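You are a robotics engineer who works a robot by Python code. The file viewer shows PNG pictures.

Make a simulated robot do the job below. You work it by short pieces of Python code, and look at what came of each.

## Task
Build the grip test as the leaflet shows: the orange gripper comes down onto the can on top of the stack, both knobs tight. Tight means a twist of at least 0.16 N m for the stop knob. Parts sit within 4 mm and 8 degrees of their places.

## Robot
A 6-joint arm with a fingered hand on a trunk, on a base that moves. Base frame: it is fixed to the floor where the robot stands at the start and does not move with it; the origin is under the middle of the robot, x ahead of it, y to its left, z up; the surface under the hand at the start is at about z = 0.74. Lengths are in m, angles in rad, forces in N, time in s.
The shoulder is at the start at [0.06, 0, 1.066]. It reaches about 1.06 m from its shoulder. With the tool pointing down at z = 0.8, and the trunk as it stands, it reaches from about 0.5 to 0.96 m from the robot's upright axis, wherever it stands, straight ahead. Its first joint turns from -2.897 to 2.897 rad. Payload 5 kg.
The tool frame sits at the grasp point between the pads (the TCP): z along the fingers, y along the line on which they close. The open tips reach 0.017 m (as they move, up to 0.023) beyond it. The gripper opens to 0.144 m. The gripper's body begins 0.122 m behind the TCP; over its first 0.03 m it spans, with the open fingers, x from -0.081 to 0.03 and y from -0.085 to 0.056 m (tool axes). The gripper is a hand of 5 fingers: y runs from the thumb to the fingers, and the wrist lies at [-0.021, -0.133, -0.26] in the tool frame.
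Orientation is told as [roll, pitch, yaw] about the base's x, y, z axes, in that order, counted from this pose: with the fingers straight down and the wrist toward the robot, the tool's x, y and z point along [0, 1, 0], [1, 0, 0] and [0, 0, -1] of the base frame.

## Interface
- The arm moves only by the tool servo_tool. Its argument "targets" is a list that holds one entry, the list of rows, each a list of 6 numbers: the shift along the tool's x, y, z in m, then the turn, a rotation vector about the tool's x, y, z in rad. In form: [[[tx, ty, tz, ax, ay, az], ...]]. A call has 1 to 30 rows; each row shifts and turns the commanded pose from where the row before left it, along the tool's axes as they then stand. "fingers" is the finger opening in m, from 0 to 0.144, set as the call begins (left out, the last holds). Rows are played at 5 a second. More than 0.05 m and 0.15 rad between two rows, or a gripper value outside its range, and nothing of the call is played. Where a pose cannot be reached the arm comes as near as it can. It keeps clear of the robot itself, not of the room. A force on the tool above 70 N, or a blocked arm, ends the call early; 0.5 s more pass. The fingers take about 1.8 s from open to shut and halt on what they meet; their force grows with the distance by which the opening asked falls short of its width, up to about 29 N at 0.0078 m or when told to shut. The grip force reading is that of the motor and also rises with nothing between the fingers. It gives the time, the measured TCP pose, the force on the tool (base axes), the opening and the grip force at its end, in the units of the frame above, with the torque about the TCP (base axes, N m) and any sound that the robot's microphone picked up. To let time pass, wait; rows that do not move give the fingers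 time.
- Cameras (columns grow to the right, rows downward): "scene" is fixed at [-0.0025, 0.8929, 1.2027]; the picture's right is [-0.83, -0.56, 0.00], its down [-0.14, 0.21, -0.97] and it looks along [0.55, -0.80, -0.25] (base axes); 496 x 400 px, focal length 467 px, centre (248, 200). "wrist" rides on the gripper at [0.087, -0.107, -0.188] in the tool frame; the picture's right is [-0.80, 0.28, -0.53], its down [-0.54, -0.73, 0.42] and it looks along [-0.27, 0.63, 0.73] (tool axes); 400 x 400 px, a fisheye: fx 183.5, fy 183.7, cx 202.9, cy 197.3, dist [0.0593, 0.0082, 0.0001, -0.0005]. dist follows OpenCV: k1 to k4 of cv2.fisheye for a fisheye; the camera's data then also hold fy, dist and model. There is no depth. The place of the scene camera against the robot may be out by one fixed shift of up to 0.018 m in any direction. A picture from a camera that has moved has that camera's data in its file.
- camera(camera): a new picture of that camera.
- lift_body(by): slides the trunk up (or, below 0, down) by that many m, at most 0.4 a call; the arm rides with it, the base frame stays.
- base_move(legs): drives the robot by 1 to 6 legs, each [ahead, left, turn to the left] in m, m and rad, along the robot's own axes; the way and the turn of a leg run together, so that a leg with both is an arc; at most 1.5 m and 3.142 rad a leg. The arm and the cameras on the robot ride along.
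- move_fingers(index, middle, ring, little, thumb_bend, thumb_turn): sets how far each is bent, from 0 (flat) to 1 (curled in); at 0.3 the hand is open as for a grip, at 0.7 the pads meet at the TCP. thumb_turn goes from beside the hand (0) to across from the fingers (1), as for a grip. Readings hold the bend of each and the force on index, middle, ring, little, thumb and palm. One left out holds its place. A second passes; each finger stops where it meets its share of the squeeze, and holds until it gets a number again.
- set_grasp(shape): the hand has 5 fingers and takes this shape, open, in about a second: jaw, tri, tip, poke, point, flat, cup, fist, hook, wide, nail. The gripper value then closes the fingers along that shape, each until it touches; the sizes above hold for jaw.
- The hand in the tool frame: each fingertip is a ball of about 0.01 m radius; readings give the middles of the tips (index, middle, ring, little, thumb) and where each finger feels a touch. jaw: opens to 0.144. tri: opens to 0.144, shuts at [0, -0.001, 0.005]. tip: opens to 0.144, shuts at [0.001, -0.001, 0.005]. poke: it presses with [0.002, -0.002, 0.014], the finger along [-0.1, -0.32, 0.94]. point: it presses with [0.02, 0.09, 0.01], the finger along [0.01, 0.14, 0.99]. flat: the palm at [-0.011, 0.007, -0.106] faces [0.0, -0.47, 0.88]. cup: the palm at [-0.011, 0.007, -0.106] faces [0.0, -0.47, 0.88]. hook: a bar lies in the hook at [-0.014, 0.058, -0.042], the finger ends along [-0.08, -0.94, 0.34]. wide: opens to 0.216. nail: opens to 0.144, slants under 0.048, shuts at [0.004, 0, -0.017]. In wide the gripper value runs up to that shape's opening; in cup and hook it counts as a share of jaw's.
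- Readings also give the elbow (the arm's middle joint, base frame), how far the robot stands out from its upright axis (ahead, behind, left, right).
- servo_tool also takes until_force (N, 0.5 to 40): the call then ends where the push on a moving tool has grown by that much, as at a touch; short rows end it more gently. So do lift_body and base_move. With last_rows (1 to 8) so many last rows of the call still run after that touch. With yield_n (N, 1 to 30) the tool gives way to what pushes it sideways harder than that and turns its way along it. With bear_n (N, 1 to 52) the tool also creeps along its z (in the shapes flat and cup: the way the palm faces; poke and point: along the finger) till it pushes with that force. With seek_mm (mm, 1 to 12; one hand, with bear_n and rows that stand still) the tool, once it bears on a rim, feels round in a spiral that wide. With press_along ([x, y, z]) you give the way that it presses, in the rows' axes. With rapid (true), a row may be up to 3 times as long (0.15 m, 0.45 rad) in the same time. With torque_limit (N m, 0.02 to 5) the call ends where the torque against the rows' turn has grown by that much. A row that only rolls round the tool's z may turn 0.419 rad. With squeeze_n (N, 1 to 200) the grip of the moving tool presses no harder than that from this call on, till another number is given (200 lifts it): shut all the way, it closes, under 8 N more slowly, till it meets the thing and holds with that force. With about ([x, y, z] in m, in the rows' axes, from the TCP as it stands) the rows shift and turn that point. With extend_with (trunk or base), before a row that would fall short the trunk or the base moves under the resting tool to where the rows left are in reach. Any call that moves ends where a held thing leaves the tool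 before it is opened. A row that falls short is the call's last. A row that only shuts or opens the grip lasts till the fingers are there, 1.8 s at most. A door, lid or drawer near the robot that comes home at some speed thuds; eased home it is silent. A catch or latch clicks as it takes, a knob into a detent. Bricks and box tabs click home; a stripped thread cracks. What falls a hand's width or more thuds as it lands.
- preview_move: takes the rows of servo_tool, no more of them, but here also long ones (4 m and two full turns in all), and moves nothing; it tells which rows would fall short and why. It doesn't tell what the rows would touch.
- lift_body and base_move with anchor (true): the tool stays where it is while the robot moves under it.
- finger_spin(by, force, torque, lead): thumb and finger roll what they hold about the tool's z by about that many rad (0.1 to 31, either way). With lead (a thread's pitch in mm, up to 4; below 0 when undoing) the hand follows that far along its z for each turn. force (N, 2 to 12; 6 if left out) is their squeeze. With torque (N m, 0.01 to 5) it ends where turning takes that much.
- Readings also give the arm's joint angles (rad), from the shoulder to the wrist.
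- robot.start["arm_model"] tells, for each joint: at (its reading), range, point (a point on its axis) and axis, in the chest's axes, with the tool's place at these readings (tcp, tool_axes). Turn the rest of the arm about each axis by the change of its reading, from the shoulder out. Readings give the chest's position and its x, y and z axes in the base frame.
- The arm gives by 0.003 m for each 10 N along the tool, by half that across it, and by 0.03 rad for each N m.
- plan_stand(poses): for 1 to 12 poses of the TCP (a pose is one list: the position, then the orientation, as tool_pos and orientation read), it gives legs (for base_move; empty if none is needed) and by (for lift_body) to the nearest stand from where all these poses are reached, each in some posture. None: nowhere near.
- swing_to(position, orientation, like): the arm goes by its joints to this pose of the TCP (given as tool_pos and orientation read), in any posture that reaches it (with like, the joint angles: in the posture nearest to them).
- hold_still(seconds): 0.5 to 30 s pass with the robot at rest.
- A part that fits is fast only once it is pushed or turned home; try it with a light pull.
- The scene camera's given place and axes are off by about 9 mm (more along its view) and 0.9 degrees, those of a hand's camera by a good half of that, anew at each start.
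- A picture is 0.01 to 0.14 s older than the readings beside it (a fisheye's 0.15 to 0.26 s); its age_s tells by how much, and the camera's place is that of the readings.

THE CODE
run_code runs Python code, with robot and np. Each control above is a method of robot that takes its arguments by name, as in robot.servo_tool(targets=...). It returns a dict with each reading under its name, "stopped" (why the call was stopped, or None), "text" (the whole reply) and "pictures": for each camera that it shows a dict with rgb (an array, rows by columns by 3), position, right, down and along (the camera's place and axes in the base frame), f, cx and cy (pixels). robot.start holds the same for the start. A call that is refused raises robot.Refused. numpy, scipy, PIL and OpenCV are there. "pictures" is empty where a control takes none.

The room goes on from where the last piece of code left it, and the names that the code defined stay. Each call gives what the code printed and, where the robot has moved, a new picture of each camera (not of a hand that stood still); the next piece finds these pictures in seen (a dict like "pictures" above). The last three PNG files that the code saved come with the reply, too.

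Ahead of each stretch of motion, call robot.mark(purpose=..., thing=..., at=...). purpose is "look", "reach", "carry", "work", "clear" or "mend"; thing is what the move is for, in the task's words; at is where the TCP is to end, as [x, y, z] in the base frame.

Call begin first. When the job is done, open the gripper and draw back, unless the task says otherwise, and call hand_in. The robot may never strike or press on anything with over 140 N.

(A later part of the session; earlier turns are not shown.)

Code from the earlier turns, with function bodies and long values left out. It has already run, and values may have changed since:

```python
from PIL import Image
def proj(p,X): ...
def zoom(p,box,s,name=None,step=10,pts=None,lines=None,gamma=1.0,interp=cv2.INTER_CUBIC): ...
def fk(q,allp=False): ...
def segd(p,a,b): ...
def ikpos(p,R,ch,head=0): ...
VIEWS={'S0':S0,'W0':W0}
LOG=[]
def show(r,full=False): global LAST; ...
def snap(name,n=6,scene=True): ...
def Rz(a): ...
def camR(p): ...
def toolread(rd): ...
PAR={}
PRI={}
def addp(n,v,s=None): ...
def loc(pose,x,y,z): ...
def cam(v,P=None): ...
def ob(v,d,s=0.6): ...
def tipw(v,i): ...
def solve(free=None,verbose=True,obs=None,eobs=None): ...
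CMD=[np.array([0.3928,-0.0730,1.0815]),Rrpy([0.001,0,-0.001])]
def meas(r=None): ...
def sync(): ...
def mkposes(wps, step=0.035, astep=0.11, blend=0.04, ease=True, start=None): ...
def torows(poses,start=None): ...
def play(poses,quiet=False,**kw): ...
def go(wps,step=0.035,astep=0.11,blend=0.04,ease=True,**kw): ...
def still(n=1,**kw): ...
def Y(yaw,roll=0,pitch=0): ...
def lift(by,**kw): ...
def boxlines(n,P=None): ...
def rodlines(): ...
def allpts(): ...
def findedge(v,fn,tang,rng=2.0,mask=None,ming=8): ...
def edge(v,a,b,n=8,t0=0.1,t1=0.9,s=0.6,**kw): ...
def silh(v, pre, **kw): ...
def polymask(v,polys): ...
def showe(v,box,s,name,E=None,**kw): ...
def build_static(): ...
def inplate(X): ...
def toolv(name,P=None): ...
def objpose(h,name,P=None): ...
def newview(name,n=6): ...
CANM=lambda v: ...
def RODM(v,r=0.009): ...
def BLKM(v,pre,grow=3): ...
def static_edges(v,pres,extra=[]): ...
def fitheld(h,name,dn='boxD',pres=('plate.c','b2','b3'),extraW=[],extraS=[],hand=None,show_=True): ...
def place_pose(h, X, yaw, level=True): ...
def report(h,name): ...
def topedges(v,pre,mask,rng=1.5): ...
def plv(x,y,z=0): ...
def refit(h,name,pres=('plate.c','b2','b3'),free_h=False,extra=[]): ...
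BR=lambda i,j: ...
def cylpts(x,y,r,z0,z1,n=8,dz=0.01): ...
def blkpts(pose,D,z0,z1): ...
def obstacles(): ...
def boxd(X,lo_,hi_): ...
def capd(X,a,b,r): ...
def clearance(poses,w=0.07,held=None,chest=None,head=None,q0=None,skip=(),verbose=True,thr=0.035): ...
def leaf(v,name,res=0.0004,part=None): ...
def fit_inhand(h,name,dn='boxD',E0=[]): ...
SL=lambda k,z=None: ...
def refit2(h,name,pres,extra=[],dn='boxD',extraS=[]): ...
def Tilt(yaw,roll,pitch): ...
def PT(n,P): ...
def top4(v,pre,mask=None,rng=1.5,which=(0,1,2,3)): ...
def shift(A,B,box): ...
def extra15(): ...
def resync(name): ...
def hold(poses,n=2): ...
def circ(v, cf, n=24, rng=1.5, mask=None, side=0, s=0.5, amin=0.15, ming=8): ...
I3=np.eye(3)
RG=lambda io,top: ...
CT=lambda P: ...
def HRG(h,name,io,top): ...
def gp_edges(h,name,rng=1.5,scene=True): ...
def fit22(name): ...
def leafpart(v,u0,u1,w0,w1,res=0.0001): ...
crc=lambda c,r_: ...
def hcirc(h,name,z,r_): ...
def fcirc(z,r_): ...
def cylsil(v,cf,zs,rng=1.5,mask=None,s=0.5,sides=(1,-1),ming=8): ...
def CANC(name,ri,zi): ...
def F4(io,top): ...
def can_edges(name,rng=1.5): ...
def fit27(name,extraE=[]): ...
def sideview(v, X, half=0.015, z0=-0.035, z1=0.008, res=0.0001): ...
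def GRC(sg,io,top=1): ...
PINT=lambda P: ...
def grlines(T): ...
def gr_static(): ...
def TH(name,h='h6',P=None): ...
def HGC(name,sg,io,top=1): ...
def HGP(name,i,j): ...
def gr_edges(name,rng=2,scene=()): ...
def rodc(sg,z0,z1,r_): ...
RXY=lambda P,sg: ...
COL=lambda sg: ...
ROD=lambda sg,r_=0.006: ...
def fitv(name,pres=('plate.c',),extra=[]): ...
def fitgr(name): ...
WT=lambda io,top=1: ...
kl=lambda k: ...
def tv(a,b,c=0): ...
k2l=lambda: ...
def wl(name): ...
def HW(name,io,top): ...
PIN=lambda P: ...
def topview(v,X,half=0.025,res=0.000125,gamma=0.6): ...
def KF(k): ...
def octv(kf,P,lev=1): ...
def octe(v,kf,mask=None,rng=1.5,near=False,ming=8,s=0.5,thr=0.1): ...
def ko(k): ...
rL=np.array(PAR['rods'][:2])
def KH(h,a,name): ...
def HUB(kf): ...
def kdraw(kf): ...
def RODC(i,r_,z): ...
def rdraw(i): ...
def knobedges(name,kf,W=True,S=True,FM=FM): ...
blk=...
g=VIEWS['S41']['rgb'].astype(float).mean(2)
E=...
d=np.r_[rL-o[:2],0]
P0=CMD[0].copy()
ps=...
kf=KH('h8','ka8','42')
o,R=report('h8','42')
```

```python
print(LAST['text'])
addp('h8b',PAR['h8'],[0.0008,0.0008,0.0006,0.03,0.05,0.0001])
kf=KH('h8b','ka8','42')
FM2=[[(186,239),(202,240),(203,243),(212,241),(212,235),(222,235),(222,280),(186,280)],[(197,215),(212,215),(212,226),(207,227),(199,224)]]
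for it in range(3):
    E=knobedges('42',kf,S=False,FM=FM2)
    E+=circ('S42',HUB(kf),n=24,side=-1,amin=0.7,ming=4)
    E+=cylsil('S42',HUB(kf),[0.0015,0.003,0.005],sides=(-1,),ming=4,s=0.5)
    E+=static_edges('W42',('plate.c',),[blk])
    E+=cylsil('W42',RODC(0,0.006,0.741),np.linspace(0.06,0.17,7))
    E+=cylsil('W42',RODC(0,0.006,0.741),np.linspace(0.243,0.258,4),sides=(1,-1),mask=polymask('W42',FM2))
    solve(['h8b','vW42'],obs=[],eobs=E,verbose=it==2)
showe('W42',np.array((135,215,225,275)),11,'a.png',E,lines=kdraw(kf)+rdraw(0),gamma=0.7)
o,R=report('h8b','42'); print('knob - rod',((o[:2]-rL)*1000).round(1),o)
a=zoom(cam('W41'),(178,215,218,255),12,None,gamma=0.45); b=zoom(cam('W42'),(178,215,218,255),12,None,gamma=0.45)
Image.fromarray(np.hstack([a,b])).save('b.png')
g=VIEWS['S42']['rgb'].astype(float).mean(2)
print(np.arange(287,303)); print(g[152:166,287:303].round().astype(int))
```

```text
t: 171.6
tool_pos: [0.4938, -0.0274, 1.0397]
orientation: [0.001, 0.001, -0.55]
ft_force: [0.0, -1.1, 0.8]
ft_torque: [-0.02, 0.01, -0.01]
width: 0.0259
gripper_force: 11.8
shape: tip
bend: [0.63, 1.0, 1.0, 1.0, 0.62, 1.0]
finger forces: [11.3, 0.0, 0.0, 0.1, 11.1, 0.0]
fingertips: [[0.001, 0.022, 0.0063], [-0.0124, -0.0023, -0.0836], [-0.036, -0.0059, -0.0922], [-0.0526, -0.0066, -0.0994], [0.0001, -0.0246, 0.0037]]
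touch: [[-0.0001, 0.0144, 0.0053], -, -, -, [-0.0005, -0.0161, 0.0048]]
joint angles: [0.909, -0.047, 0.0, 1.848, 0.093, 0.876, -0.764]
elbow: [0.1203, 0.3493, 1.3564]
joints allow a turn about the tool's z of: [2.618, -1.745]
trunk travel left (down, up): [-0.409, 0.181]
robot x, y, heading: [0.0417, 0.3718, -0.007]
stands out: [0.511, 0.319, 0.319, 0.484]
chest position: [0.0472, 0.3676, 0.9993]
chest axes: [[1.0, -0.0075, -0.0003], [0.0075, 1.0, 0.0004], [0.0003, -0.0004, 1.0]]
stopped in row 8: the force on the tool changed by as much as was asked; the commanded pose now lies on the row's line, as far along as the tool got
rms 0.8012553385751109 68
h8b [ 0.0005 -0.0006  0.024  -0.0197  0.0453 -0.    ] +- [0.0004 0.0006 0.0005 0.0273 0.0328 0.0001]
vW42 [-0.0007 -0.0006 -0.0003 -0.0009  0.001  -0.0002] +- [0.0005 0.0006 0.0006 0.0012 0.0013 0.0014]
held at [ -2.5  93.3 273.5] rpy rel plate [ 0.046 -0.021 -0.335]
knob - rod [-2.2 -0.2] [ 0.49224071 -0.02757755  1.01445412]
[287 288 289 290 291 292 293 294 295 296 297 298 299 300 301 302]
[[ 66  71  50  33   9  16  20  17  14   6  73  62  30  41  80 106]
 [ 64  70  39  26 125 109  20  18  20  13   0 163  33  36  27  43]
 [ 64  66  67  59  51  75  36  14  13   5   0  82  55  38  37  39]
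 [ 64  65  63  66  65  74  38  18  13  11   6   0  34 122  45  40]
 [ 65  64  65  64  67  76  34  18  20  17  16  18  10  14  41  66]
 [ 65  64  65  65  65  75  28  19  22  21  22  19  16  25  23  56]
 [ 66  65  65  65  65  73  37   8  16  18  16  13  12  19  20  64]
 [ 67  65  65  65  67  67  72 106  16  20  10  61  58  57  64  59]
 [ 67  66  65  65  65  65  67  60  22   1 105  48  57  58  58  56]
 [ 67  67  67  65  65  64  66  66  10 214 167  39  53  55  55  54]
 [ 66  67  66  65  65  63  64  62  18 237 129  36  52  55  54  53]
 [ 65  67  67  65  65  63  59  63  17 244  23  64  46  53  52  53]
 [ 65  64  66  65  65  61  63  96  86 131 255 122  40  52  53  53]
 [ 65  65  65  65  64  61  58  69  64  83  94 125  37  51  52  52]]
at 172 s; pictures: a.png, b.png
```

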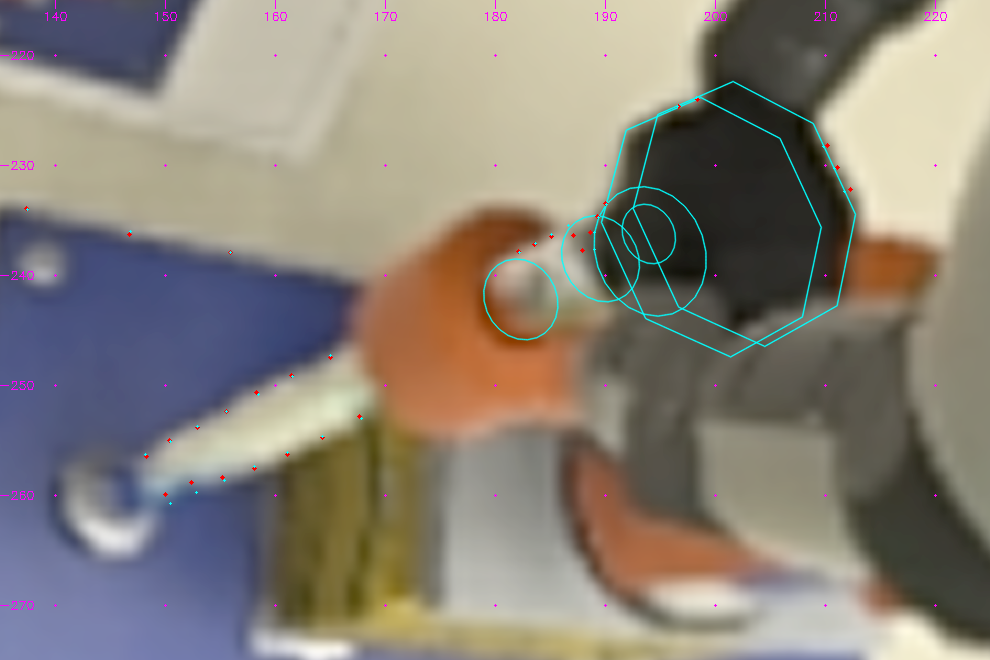

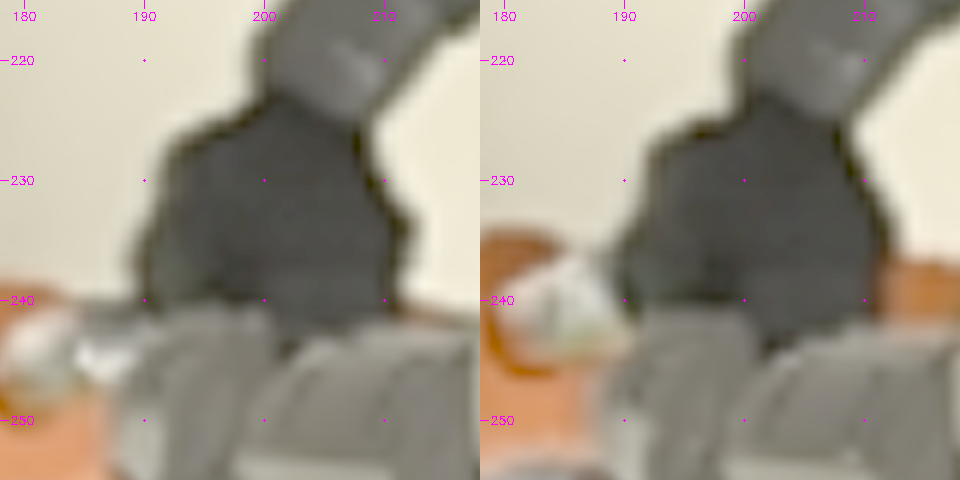

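```python
sync()
robot.mark(purpose='work',thing='first knob, seat it on the left rod',at=[float(rL[0]),float(rL[1]),1.035])
dt=CMD[1].T@np.array([0.0019,0.0005,0])
rows=[[float(dt[0]/4),float(dt[1]/4),0,0,0,0]]*4+[[0]*6]*4
r=robot.servo_tool(targets=[rows],bear_n=2.5); show(r); print(r['text'])
newview('43')
kf=KH('h8','ka8','43')
zoom(cam('W43'),(165,215,225,265),15,'a.png',lines=kdraw(kf)+rdraw(0),gamma=0.7)
zoom(cam('S43'),(280,135,315,180),20,'b.png',lines=kdraw(kf)+rdraw(0),gamma=0.6)
o,R=report('h8','43'); print('knob - rod',((o[:2]-rL)*1000).round(1),o)
```

```text
t 173.6 pos [0.497, -0.0268, 1.0345] ori [0.001, 0.001, -0.55] F [0.4, -2.2, 0.1] T [0.0, -0.02, -0.03] w 0.0255 gf 11.9 stopped None
   q [0.906, -0.042, 0.0, 1.852, 0.094, 0.866, -0.759] chest [0.0472, 0.3676, 0.9993] ff [10.9, 0.0, 0.0, 0.0, 11.1, 0.0]
t: 173.6
tool_pos: [0.497, -0.0268, 1.0345]
orientation: [0.001, 0.001, -0.55]
ft_force: [0.4, -2.2, 0.1]
mean force: [0.26, -0.13, -0.32]
ft_torque: [0.0, -0.02, -0.03]
width: 0.0255
gripper_force: 11.9
shape: tip
bend: [0.63, 1.0, 1.0, 1.0, 0.62, 1.0]
finger forces: [10.9, 0.0, 0.0, 0.0, 11.1, 0.0]
fingertips: [[0.001, 0.022, 0.0063], [-0.0124, -0.0023, -0.0836], [-0.036, -0.0059, -0.0922], [-0.0526, -0.0066, -0.0994], [0.0001, -0.0246, 0.0037]]
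touch: [[0.0001, 0.0152, 0.0061], -, -, -, [-0.001, -0.0157, 0.0044]]
joint angles: [0.906, -0.042, 0.0, 1.852, 0.094, 0.866, -0.759]
elbow: [0.1215, 0.3489, 1.3533]
joints allow a turn about the tool's z of: [2.618, -1.745]
trunk travel left (down, up): [-0.409, 0.181]
robot x, y, heading: [0.0417, 0.3718, -0.007]
stands out: [0.513, 0.319, 0.319, 0.484]
chest position: [0.0472, 0.3676, 0.9993]
chest axes: [[1.0, -0.0075, -0.0003], [0.0075, 1.0, 0.0005], [0.0003, -0.0005, 1.0]]
wrist noise 3.1510425455537345
scene noise 0.4063054435483871
held at [  0.4  96.4 270.5] rpy rel plate [ 0.036 -0.018 -0.332]
knob - rod [1.3 2.2] [ 0.49566162 -0.02517321  1.01145156]
at 174 s; pictures: scene, wrist, a.png, b.png
```

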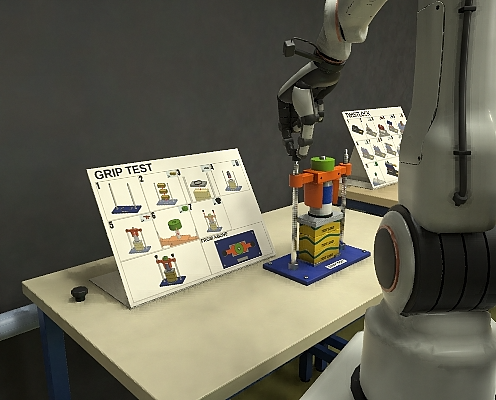

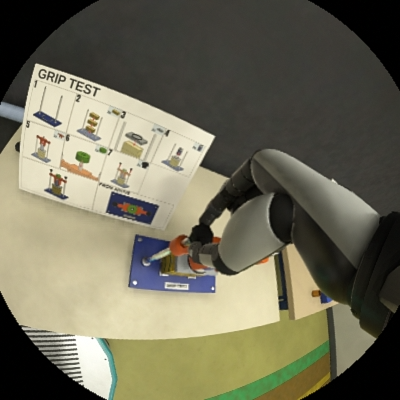

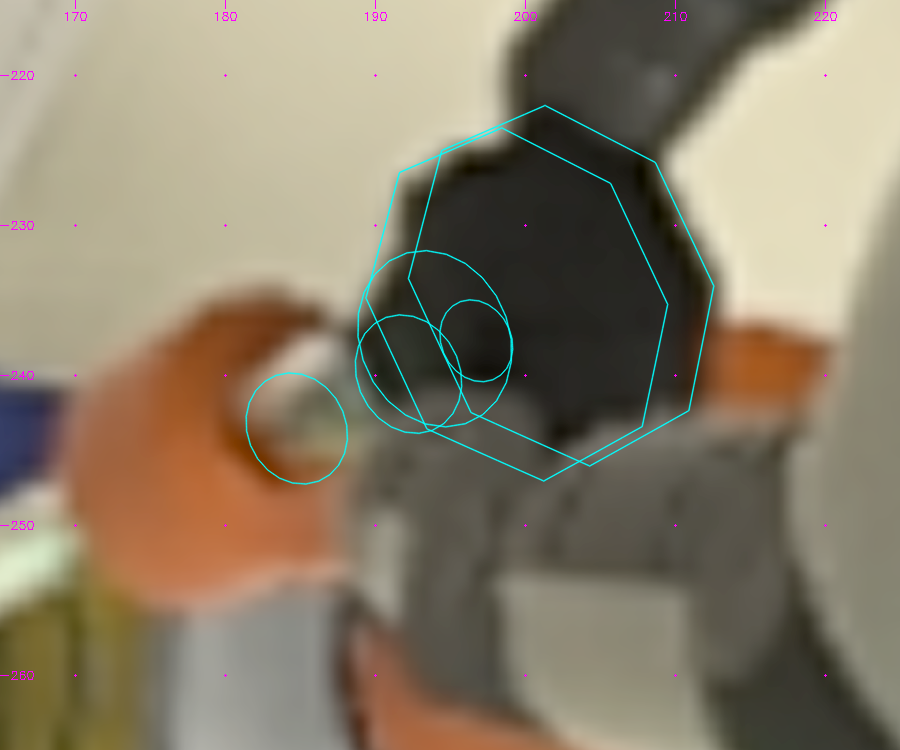

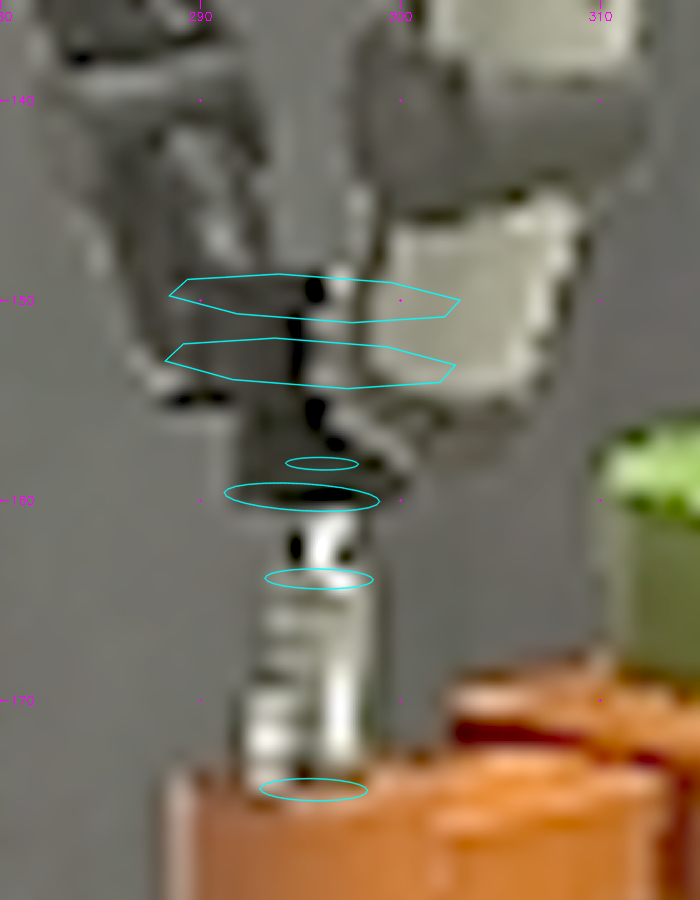

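```python
r=robot.servo_tool(targets=[[[0,0,0.0015,0,0,0]]*8],until_force=3); show(r); print(r['text'])
newview('44')
kf=KH('h8','ka8','44')
zoom(cam('W44'),(165,215,225,265),15,'a.png',lines=kdraw(kf)+rdraw(0),gamma=0.7)
zoom(cam('S44'),(280,135,315,180),20,'b.png',lines=kdraw(kf)+rdraw(0),gamma=0.6)
o,R=report('h8','44'); print('knob - rod',((o[:2]-rL)*1000).round(1),o)
```

```text
t 174.8 pos [0.4963, -0.0263, 1.0329] ori [0.001, -0.001, -0.55] F [1.1, -1.2, 0.5] T [-0.06, 0.0, 0.0] w 0.0255 gf 12.0 stopped stopped in row 3: the force on the tool changed by as much as was asked; the commanded pose now lies on the row's line, as far along as the tool got
   q [0.906, -0.042, 0.0, 1.859, 0.099, 0.857, -0.761] chest [0.0473, 0.3674, 0.9993] ff [11.6, 0.0, 0.0, 0.0, 10.2, 0.1]
t: 174.8
tool_pos: [0.4963, -0.0263, 1.0329]
orientation: [0.001, -0.001, -0.55]
ft_force: [1.1, -1.2, 0.5]
ft_torque: [-0.06, 0.0, 0.0]
width: 0.0255
gripper_force: 12.0
shape: tip
bend: [0.62, 1.0, 1.0, 1.0, 0.62, 1.0]
finger forces: [11.6, 0.0, 0.0, 0.0, 10.2, 0.1]
fingertips: [[0.001, 0.022, 0.0063], [-0.0124, -0.0023, -0.0836], [-0.036, -0.0059, -0.0922], [-0.0526, -0.0066, -0.0994], [0.0019, -0.0236, 0.004]]
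touch: [[0.0004, 0.015, 0.0066], -, -, -, [0.0001, -0.0158, 0.0048]]
joint angles: [0.906, -0.042, 0.0, 1.859, 0.099, 0.857, -0.761]
elbow: [0.1205, 0.3477, 1.3557]
joints allow a turn about the tool's z of: [2.618, -1.745]
trunk travel left (down, up): [-0.409, 0.181]
robot x, y, heading: [0.0417, 0.3718, -0.007]
stands out: [0.513, 0.319, 0.319, 0.484]
chest position: [0.0473, 0.3674, 0.9993]
chest axes: [[1.0, -0.0075, -0.0004], [0.0075, 1.0, 0.0006], [0.0004, -0.0006, 1.0]]
stopped in row 3: the force on the tool changed by as much as was asked; the commanded pose now lies on the row's line, as far along as the tool got
wrist noise 2.89713218902378
scene noise 0.40763188844086023
held at [1.000e-01 9.590e+01 2.669e+02] rpy rel plate [ 0.037 -0.018 -0.334]
knob - rod [0.9 1.8] [ 0.49528732 -0.02557166  1.00783445]
at 175 s; pictures: scene, wrist, a.png, b.png
```

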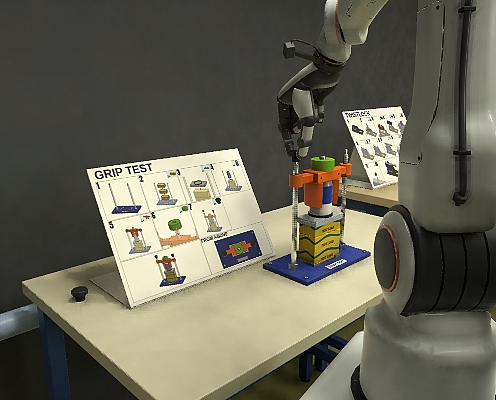

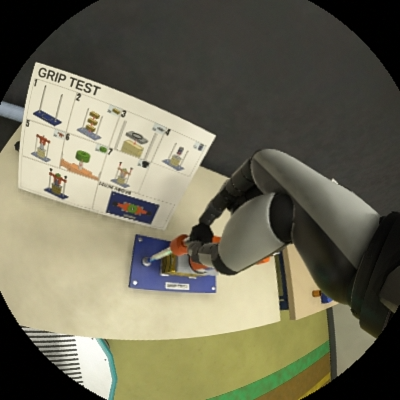

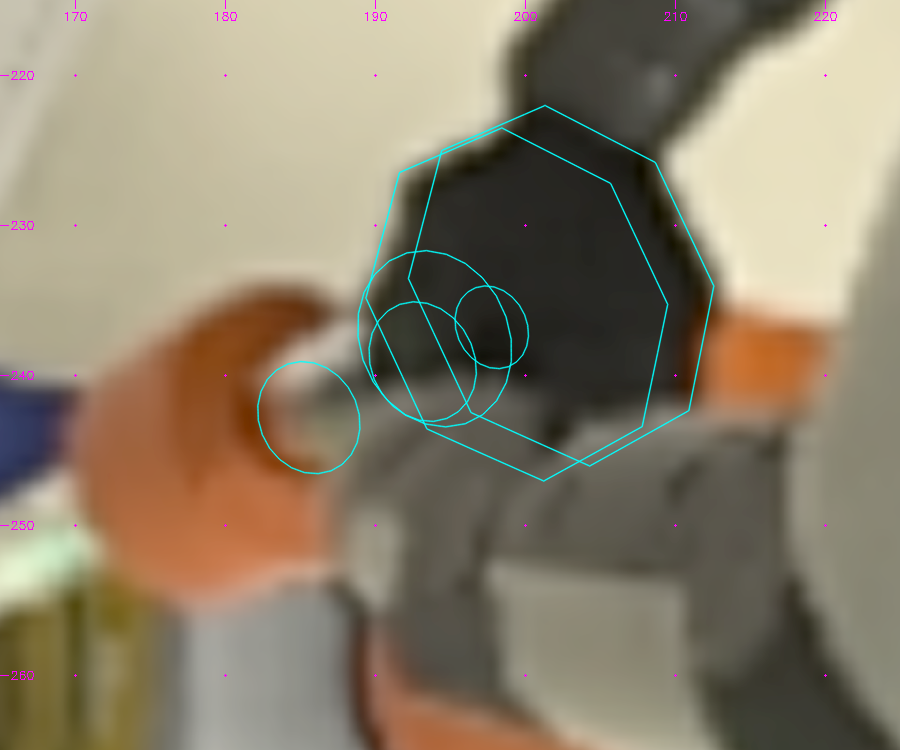

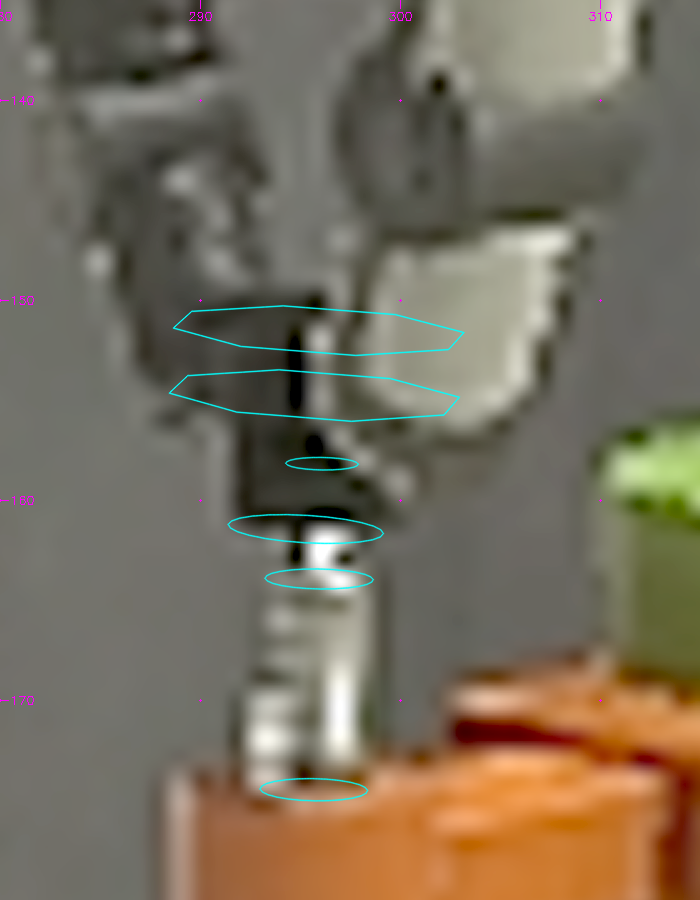

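```python
robot.mark(purpose='work',thing='first knob, screw it tight on the left rod',at=[float(rL[0]),float(rL[1]),1.027])
r=robot.finger_spin(by=12.6,force=6,torque=0.2,lead=1.25); show(r); print(r['text']); sync()
newview('45')
kf=KH('h8','ka8','45')
zoom(cam('W45'),(165,205,225,265),15,'a.png',lines=rdraw(0),gamma=0.7)
zoom(cam('S45'),(280,135,315,180),20,'b.png',lines=rdraw(0),gamma=0.6)
```

```text
t 208.8 pos [0.4953, -0.0264, 1.0304] ori [0.001, 0.001, -0.55] F [0.4, 0.1, 0.5] T [0.04, 0.01, 0.0] w 0.0331 gf 0.1 stopped None
   q [0.906, -0.042, 0.0, 1.862, 0.101, 0.853, -0.761] chest [0.0472, 0.3676, 0.9993] ff [0.0, 0.1, 0.0, 0.0, 0.0, 0.1]
t: 208.8
tool_pos: [0.4953, -0.0264, 1.0304]
orientation: [0.001, 0.001, -0.55]
ft_force: [0.4, 0.1, 0.5]
ft_torque: [0.04, 0.01, 0.0]
width: 0.0331
gripper_force: 0.1
shape: tip
bend: [0.61, 0.95, 0.97, 0.99, 0.63, 1.0]
finger forces: [0.0, 0.1, 0.0, 0.0, 0.0, 0.1]
fingertips: [[0.0086, 0.0241, 0.0057], [-0.012, -0.0043, -0.0715], [-0.036, -0.0083, -0.0837], [-0.052, -0.0093, -0.0932], [-0.0093, -0.0259, 0.004]]
joint angles: [0.906, -0.042, 0.0, 1.862, 0.101, 0.853, -0.761]
elbow: [0.1227, 0.3466, 1.355]
trunk travel left (down, up): [-0.409, 0.181]
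robot x, y, heading: [0.0417, 0.3718, -0.007]
stands out: [0.518, 0.319, 0.319, 0.483]
chest position: [0.0472, 0.3676, 0.9993]
chest axes: [[1.0, -0.0074, -0.0003], [0.0074, 1.0, 0.0005], [0.0003, -0.0005, 1.0]]
fingers rolled: 12.619
strokes: 17
wrist noise 3.8732219087455553
scene noise 0.4079032258064516
at 209 s; pictures: scene, wrist, a.png, b.png
```

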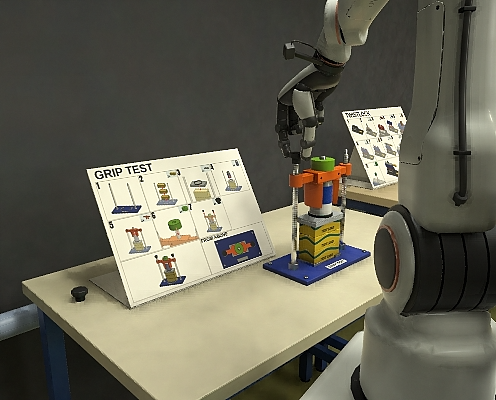

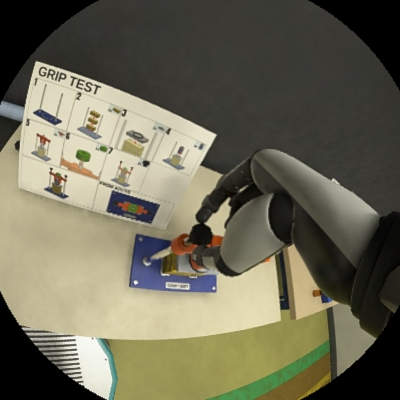

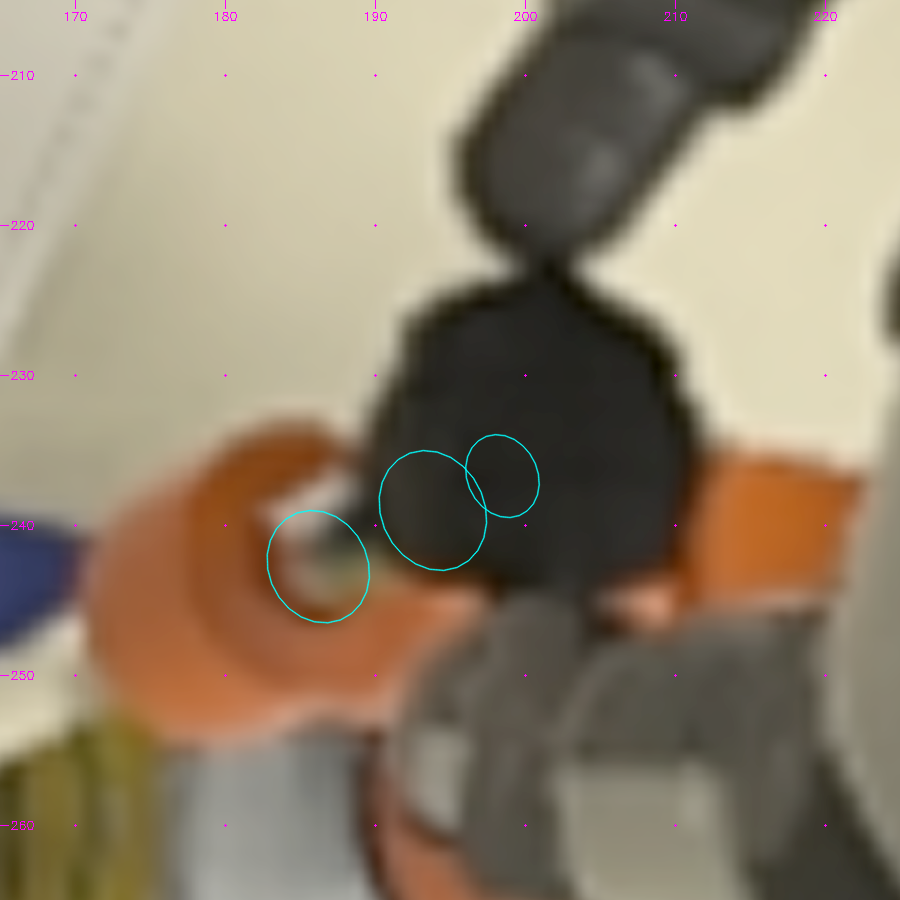

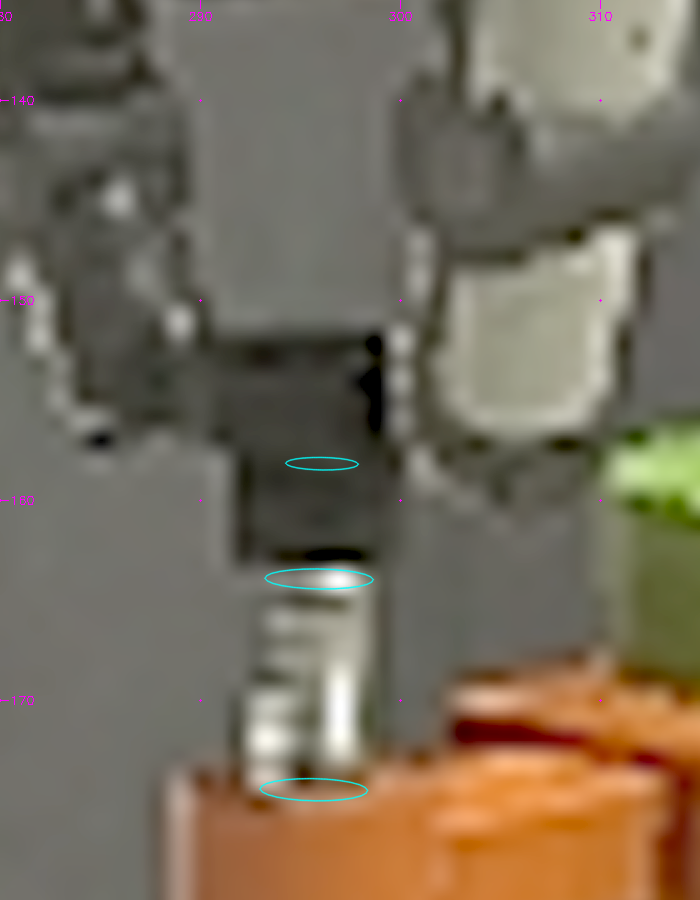

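```python
addp('kL',[0,0,1.004,0.0],[0.0008,0.0008,0.004,1.0])
def KR(n,i): return lambda P:(np.r_[P['rods'][2*i:2*i+2]+P[n][:2],P[n][2]],Rz(P[n][3]))
def fitknob(name,n,i,FMx,angs=np.arange(0,0.785,0.1),static=True,blk_=None):
    best=None; kf=KR(n,i); p0=PAR[n].copy()
    if static:
        for it in range(2):
            E=static_edges('W'+name,('plate.c',),[blk if blk_ is None else blk_])+cylsil('W'+name,RODC(i,0.006,0.741),np.linspace(0.06,0.17,7))
            solve(['vW'+name],obs=[],eobs=E,verbose=False)
    for a in angs:
        PAR[n]=p0.copy(); PAR[n][3]=a; PRI[n][0][3]=a
        for it in range(2):
            E=octe('W'+name,kf,mask=polymask('W'+name,FMx),rng=1.5)
            E+=circ('S'+name,HUB(kf),n=24,side=-1,amin=0.7,ming=4)
            solve([n],obs=[],eobs=E,verbose=False)
        res=np.concatenate([((proj(cam(v),fn(PAR,cam(v)))-uv)*nr).sum(1) for v,fn,uv,nr,s in E if v[0]=='W'])
        sc=np.sqrt(np.mean(res**2))
        if best is None or sc<best[0]: best=(sc,PAR[n].copy(),E,len(res))
    PAR[n]=best[1]; print('knob',n,best[1].round(4),'rms',round(best[0],2),best[3]); return best[2]
FM3=[[(197,243),(222,243),(222,280),(190,280)],[(197,215),(208,215),(206,224),(198,224)]]
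E=fitknob('45','kL',0,FM3)
kf=KR('kL',0)
showe('W45',np.array((175,210,225,260)),15,'a.png',E,lines=kdraw(kf),gamma=0.7)
showe('S45',np.array((280,135,315,180)),20,'b.png',E,lines=kdraw(kf),gamma=0.6)
Pt,Rt=toolv('45'); o,R=kf(PAR); print('head mid in tool',((o+[0,0,0.0185]-Pt)@Rt*1000).round(1))
for n_ in('41','44','45'):
    print(n_); print(VIEWS['S'+n_]['rgb'].astype(float).mean(2)[149:168,290:302].round().astype(int).T[[2,3,4,5,6,7]])
```

```text
knob kL [-2.0000e-04 -3.0000e-04  1.0049e+00  6.2050e-01] rms 0.1 8
head mid in tool [-0.8  0.5  7.4]
41
[[  9  13   9  28  76  64  66  66  66  65  66  65  65  63  63  61  60  59  60]
 [ 16  19  16   3  78  67  66  69  66  66  67  67  66  64  59  66  56  65  50]
 [ 15  19  17   6  79  66  65  66  68  72  60  61  62  57  67 104  72 127  69]
 [ 10  17  22   8  67  66  63  66  67  30  24   0   5  21  21  94  65 111  76]
 [  2  16  18   9  66  64  63  62  66  11 255 156 255 255 255 151  84 117  98]
 [ 48  11  23  15  75  63  61  60  64  18 142 193 238 200  39 255  98 119 135]]
44
[[ 70  16  21  30  22  23  21  18  15  13  17  12  28  71  63  61  61  59  60]
 [ 44  22  22  22  17  17  18  20  15  18  15  18   6  62  61  62  54  62  49]
 [ 62  24  22  21  11  18  19  17   7  12  17  22   8  87  57  85  71 125  67]
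 [ 68  18  17   5   0   0   0  12   6   8  16  20   1  15  13  81  44  96  73]
 [ 73   8  40 145  79  78 100  55   0   4  19  19   5 255 255 133  59  99  96]
 [ 93  89  54  33  33  35  38  50  97   9  19  21   2 179  25 255  73 113 132]]
45
[[ 64  69  70  24  14  26  25  23  22  15  11  14  19  15  26  69  62  61  62]
 [ 64  69  70  18   6  28  23  24  24  18  14  22  26  19  31  71  53  63  49]
 [ 66  69  58  18  10  26  24  24  26  18  13  21  26  22  11  85  48 119  68]
 [ 67  68  59  17  19  24  23  23  24  20  16  21  22  24   7  90  27 102  71]
 [ 63  67  57  16  14  24  22  23  25  23  16  20  17  23   1 158  38 110  93]
 [ 62  65  58  12  17  23  20  17  19  26  16  19  21  24  11 255  57 112 129]]
at 209 s; pictures: a.png, b.png
```

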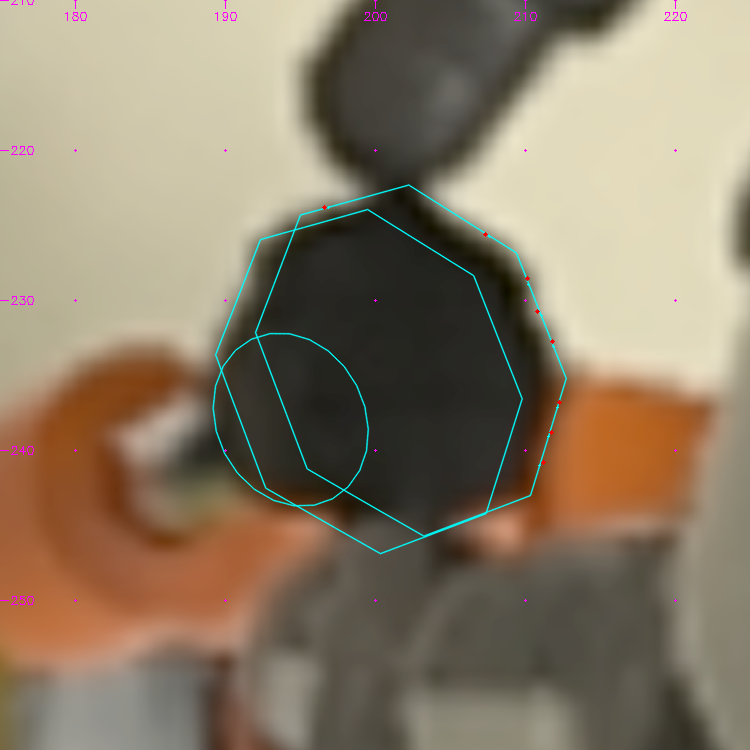

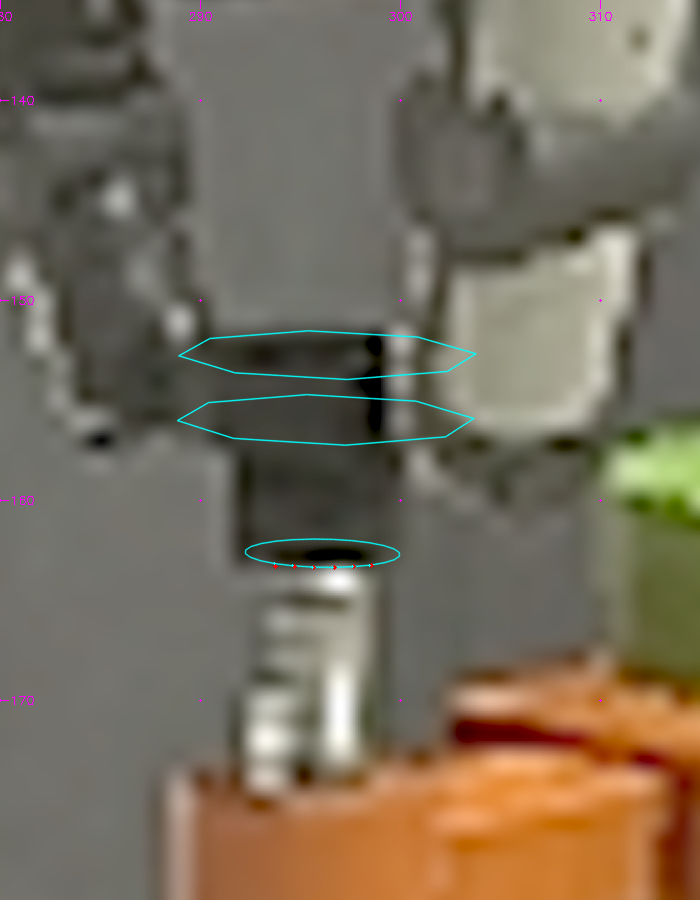

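```python
r=robot.servo_tool(targets=[[[-0.0005,0.0005,0.0022,0,0,0]]]); show(r)
r=robot.finger_spin(by=14,force=6,torque=0.2,lead=1.5); show(r); print(r['text']); sync()
newview('46')
zoom(cam('W46'),(165,205,225,265),15,'a.png',lines=rdraw(0),gamma=0.7)
zoom(cam('S46'),(280,135,315,180),20,'b.png',lines=rdraw(0),gamma=0.6)
```

```text
t 209.4 pos [0.4947, -0.0283, 1.0275] ori [0.001, 0.001, -0.55] F [-0.6, -0.6, 0.0] T [-0.01, 0.03, 0.03] w 0.0351 gf 0.1 stopped None
   q [0.906, -0.038, 0.0, 1.866, 0.106, 0.846, -0.763] chest [0.0472, 0.3675, 0.9993] ff [0.0, 0.1, 0.0, 0.0, 0.0, 0.1]
t 242.7 pos [0.4962, -0.0273, 1.0298] ori [0.008, -0.003, -1.165] F [-0.4, -0.1, 1.2] T [-0.01, 0.02, 0.02] w 0.0319 gf 0.0 stopped the twist at the wrist rose to the torque asked for
   q [0.719, -0.07, 0.0, 1.899, -0.604, 0.864, 0.419] chest [0.0472, 0.3677, 0.9993] ff [0.0, 0.0, 0.1, 0.0, 0.1, 0.1]
t: 242.7
tool_pos: [0.4962, -0.0273, 1.0298]
orientation: [0.008, -0.003, -1.165]
ft_force: [-0.4, -0.1, 1.2]
mean force: [0.2, -0.21, -0.13]
ft_torque: [-0.01, 0.02, 0.02]
width: 0.0319
gripper_force: 0.0
shape: tip
bend: [0.6, 0.93, 0.95, 0.97, 0.61, 1.0]
finger forces: [0.0, 0.0, 0.1, 0.0, 0.1, 0.1]
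fingertips: [[0.0002, 0.0266, 0.0063], [-0.0121, -0.0055, -0.0681], [-0.0349, -0.0103, -0.078], [-0.0515, -0.0107, -0.0902], [0.0, -0.0285, 0.0047]]
joint angles: [0.719, -0.07, 0.0, 1.899, -0.604, 0.864, 0.419]
elbow: [0.1173, 0.3558, 1.3551]
trunk travel left (down, up): [-0.409, 0.181]
robot x, y, heading: [0.0417, 0.3718, -0.007]
stands out: [0.504, 0.319, 0.319, 0.462]
chest position: [0.0472, 0.3677, 0.9993]
chest axes: [[1.0, -0.0075, -0.0004], [0.0075, 1.0, 0.0004], [0.0004, -0.0004, 1.0]]
fingers rolled: 5.515
strokes: 9
stopped: the twist at the wrist rose to the torque asked for
wrist noise 4.182626795469123
scene noise 0.40745967741935485
at 243 s; pictures: scene, wrist, a.png, b.png
```

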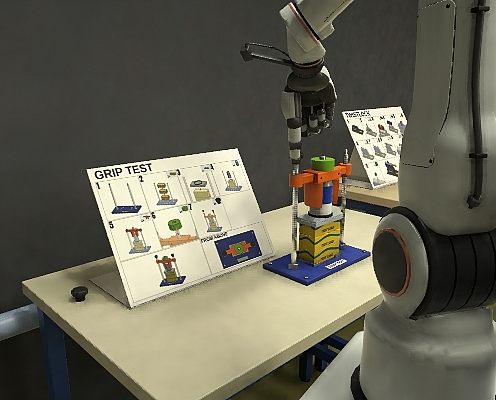

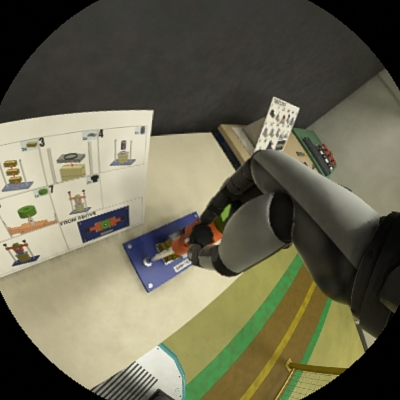

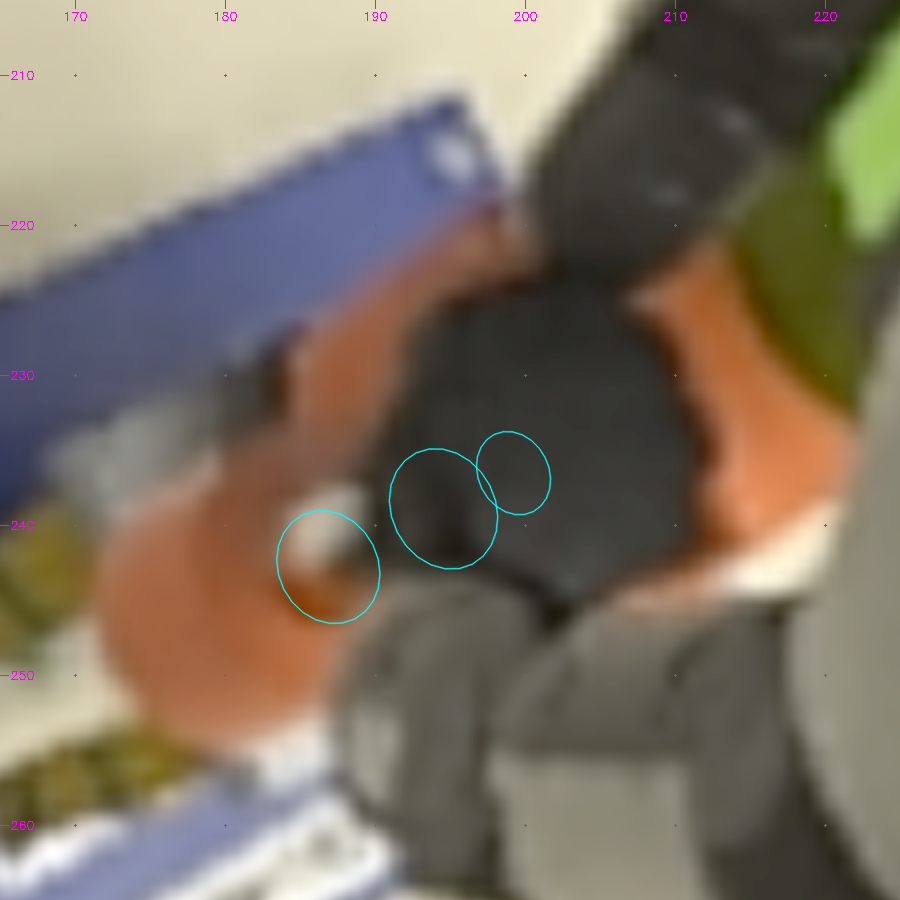

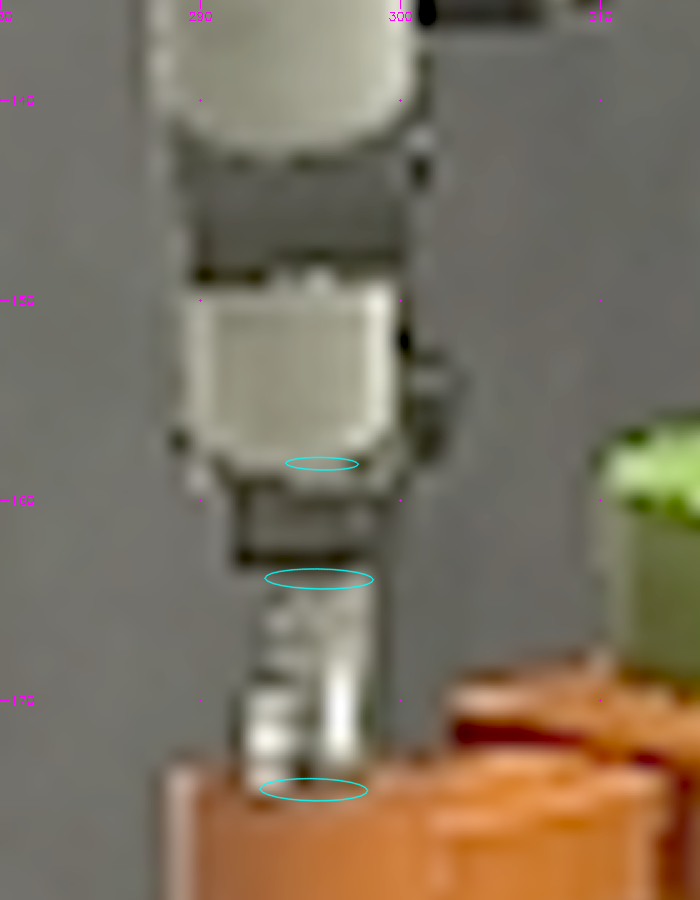

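```python
rc=robot.camera(camera='wrist'); print([k for k in rc.keys()]); print(rc['text'][:600])
blk46=[(150,225),(196,205),(240,200),(240,280),(160,280),(150,262)]
FM4=[[(188,243),(200,243),(203,247),(206,245),(222,243),(222,280),(186,280)],[(199,210),(215,210),(212,224),(206,225),(199,224)]]
PAR['kL'][2]=1.004
E=fitknob('46','kL',0,FM4,blk_=blk46)
kf=KR('kL',0)
showe('W46',np.array((175,210,225,260)),15,'a.png',E,lines=kdraw(kf),gamma=0.7)
Pt,Rt=toolv('46'); o,R=kf(PAR); print('head mid in tool',((o+[0,0,0.0185]-Pt)@Rt*1000).round(1),Pt)
T=np.array([l['ft_torque'] for l in LOG[-30:]]); print(T.std(0))
g=VIEWS['S46']['rgb'].astype(float).mean(2); print(g[158:168,289:303].round().astype(int))
```

```text
['stopped', 'text', 'taken', 'pictures']
taken
knob kL [0.0000e+00 1.0000e-04 1.0036e+00 1.3000e-03] rms 0.1 6
head mid in tool [-0.7  0.2  6.3] [ 0.49498784 -0.02684287  1.02841076]
[0.03059412 0.02629111 0.02250926]
[[ 54  81  46  94 104 107 105 106  86  30  70  59  23  38]
 [ 62 113  42  27  29  33  80  79  82  57  83  29  63  63]
 [ 63  64  74  16  40  34  29  26  27  33  25  38  60  56]
 [ 66  65  71  26  43  39  36  39  36  58  32  43  58  54]
 [ 65  66  69  25  45  44  44  42  34  36  35  45  55  54]
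 [ 65  67  67   9  12   7   8  10   6  24  32  47  54  52]
 [ 64  64  67  62  66  55  53  51  67 101  38  54  52  54]
 [ 64  63  63  63  57  48  92  83 118 121  39  49  51  52]
 [ 63  63  63  61  60 109  88 110 103 102  38  50  53  52]
 [ 64  64  63  61  49  71  70  91 128 118  37  52  53  53]]
at 243 s; pictures: a.png
```

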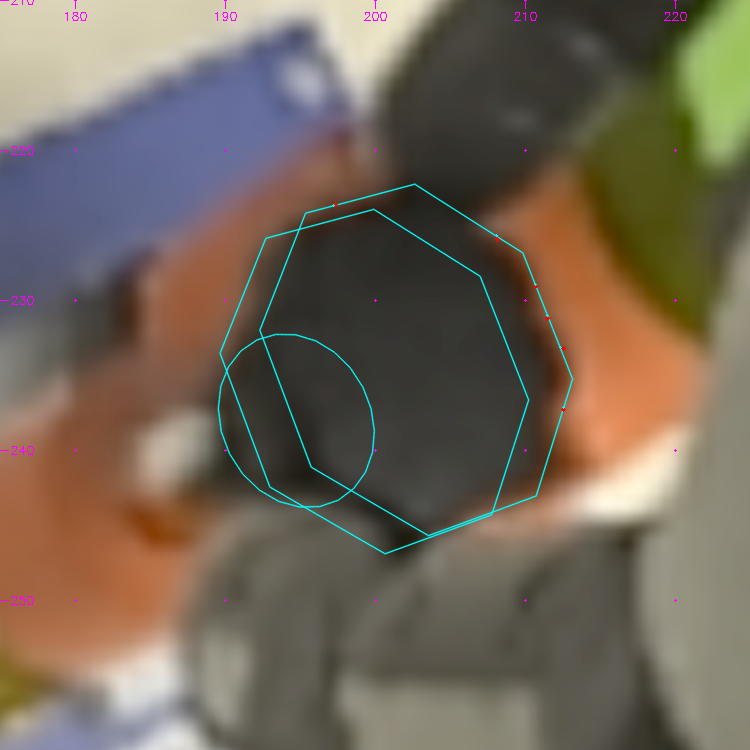

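```python
robot.mark(purpose='work',thing='first knob, confirm its twist',at=[float(rL[0]),float(rL[1]),1.028])
r=robot.servo_tool(targets=[[[-0.0004,0,0.001,0,0,0]]+[[0]*6]*3],fingers=0.0,squeeze_n=20); show(r); print(r.get('touch'))
r=robot.servo_tool(targets=[[[0,0,0,0,0,0.02]]*16],torque_limit=0.23); show(r); print(r['text']); sync()
newview('47')
zoom(cam('W47'),(165,205,225,265),15,'a.png',lines=kdraw(KR('kL',0)),gamma=0.7)
pv=robot.preview_move(targets=[[[0]*6]]); print(list(pv.keys()))
```

```text
t 244.0 pos [0.4961, -0.0284, 1.0275] ori [0.008, -0.005, -1.165] F [0.4, -1.4, 0.6] T [-0.05, -0.01, -0.06] w 0.0252 gf 20.8 stopped None
   q [0.719, -0.07, 0.0, 1.902, -0.606, 0.86, 0.424] chest [0.0473, 0.3675, 0.9993] ff [19.1, 0.0, 0.0, 0.0, 17.4, 0.0]
[[0.0008, 0.0151, 0.0058], None, None, None, [-0.0014, -0.0161, 0.0042]]
t 246.9 pos [0.4962, -0.0271, 1.029] ori [0.013, -0.007, -1.329] F [0.7, -1.4, -0.6] T [0.01, 0.0, 0.23] w 0.0245 gf 19.6 stopped stopped in row 10: the torque grew by the amount asked; the commanded pose is now the measured one
   q [0.668, -0.047, 0.0, 1.88, -0.77, 0.965, 0.66] chest [0.0473, 0.3676, 0.9993] ff [19.9, 0.0, 0.0, 0.0, 19.1, 0.0]
t: 246.9
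tool_pos: [0.4962, -0.0271, 1.029]
orientation: [0.013, -0.007, -1.329]
ft_force: [0.7, -1.4, -0.6]
ft_torque: [0.01, 0.0, 0.23]
width: 0.0245
gripper_force: 19.6
shape: tip
bend: [0.63, 1.0, 1.0, 1.0, 0.63, 1.0]
finger forces: [19.9, 0.0, 0.0, 0.0, 19.1, 0.0]
fingertips: [[0.0011, 0.0218, 0.0062], [-0.0123, -0.0029, -0.0852], [-0.0363, -0.0057, -0.0929], [-0.0528, -0.0074, -0.1004], [-0.0034, -0.0242, 0.0042]]
touch: [[0.0008, 0.0151, 0.0051], -, -, -, [-0.0024, -0.0161, 0.004]]
joint angles: [0.668, -0.047, 0.0, 1.88, -0.77, 0.965, 0.66]
elbow: [0.1231, 0.3505, 1.3554]
joints allow a turn about the tool's z of: [1.745, -2.443]
trunk travel left (down, up): [-0.409, 0.181]
robot x, y, heading: [0.0416, 0.3718, -0.007]
stands out: [0.523, 0.319, 0.319, 0.456]
chest position: [0.0473, 0.3676, 0.9993]
chest axes: [[1.0, -0.0076, -0.0005], [0.0076, 1.0, 0.0004], [0.0005, -0.0004, 1.0]]
stopped in row 10: the torque grew by the amount asked; the commanded pose is now the measured one
wrist noise 2.904760295051378
scene noise 0.4071975806451613
['stopped', 'text', 'every row is in reach', 'fingertips at the last pose, as now bent (base frame)', 'pictures']
at 247 s; pictures: scene, wrist, a.png
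```

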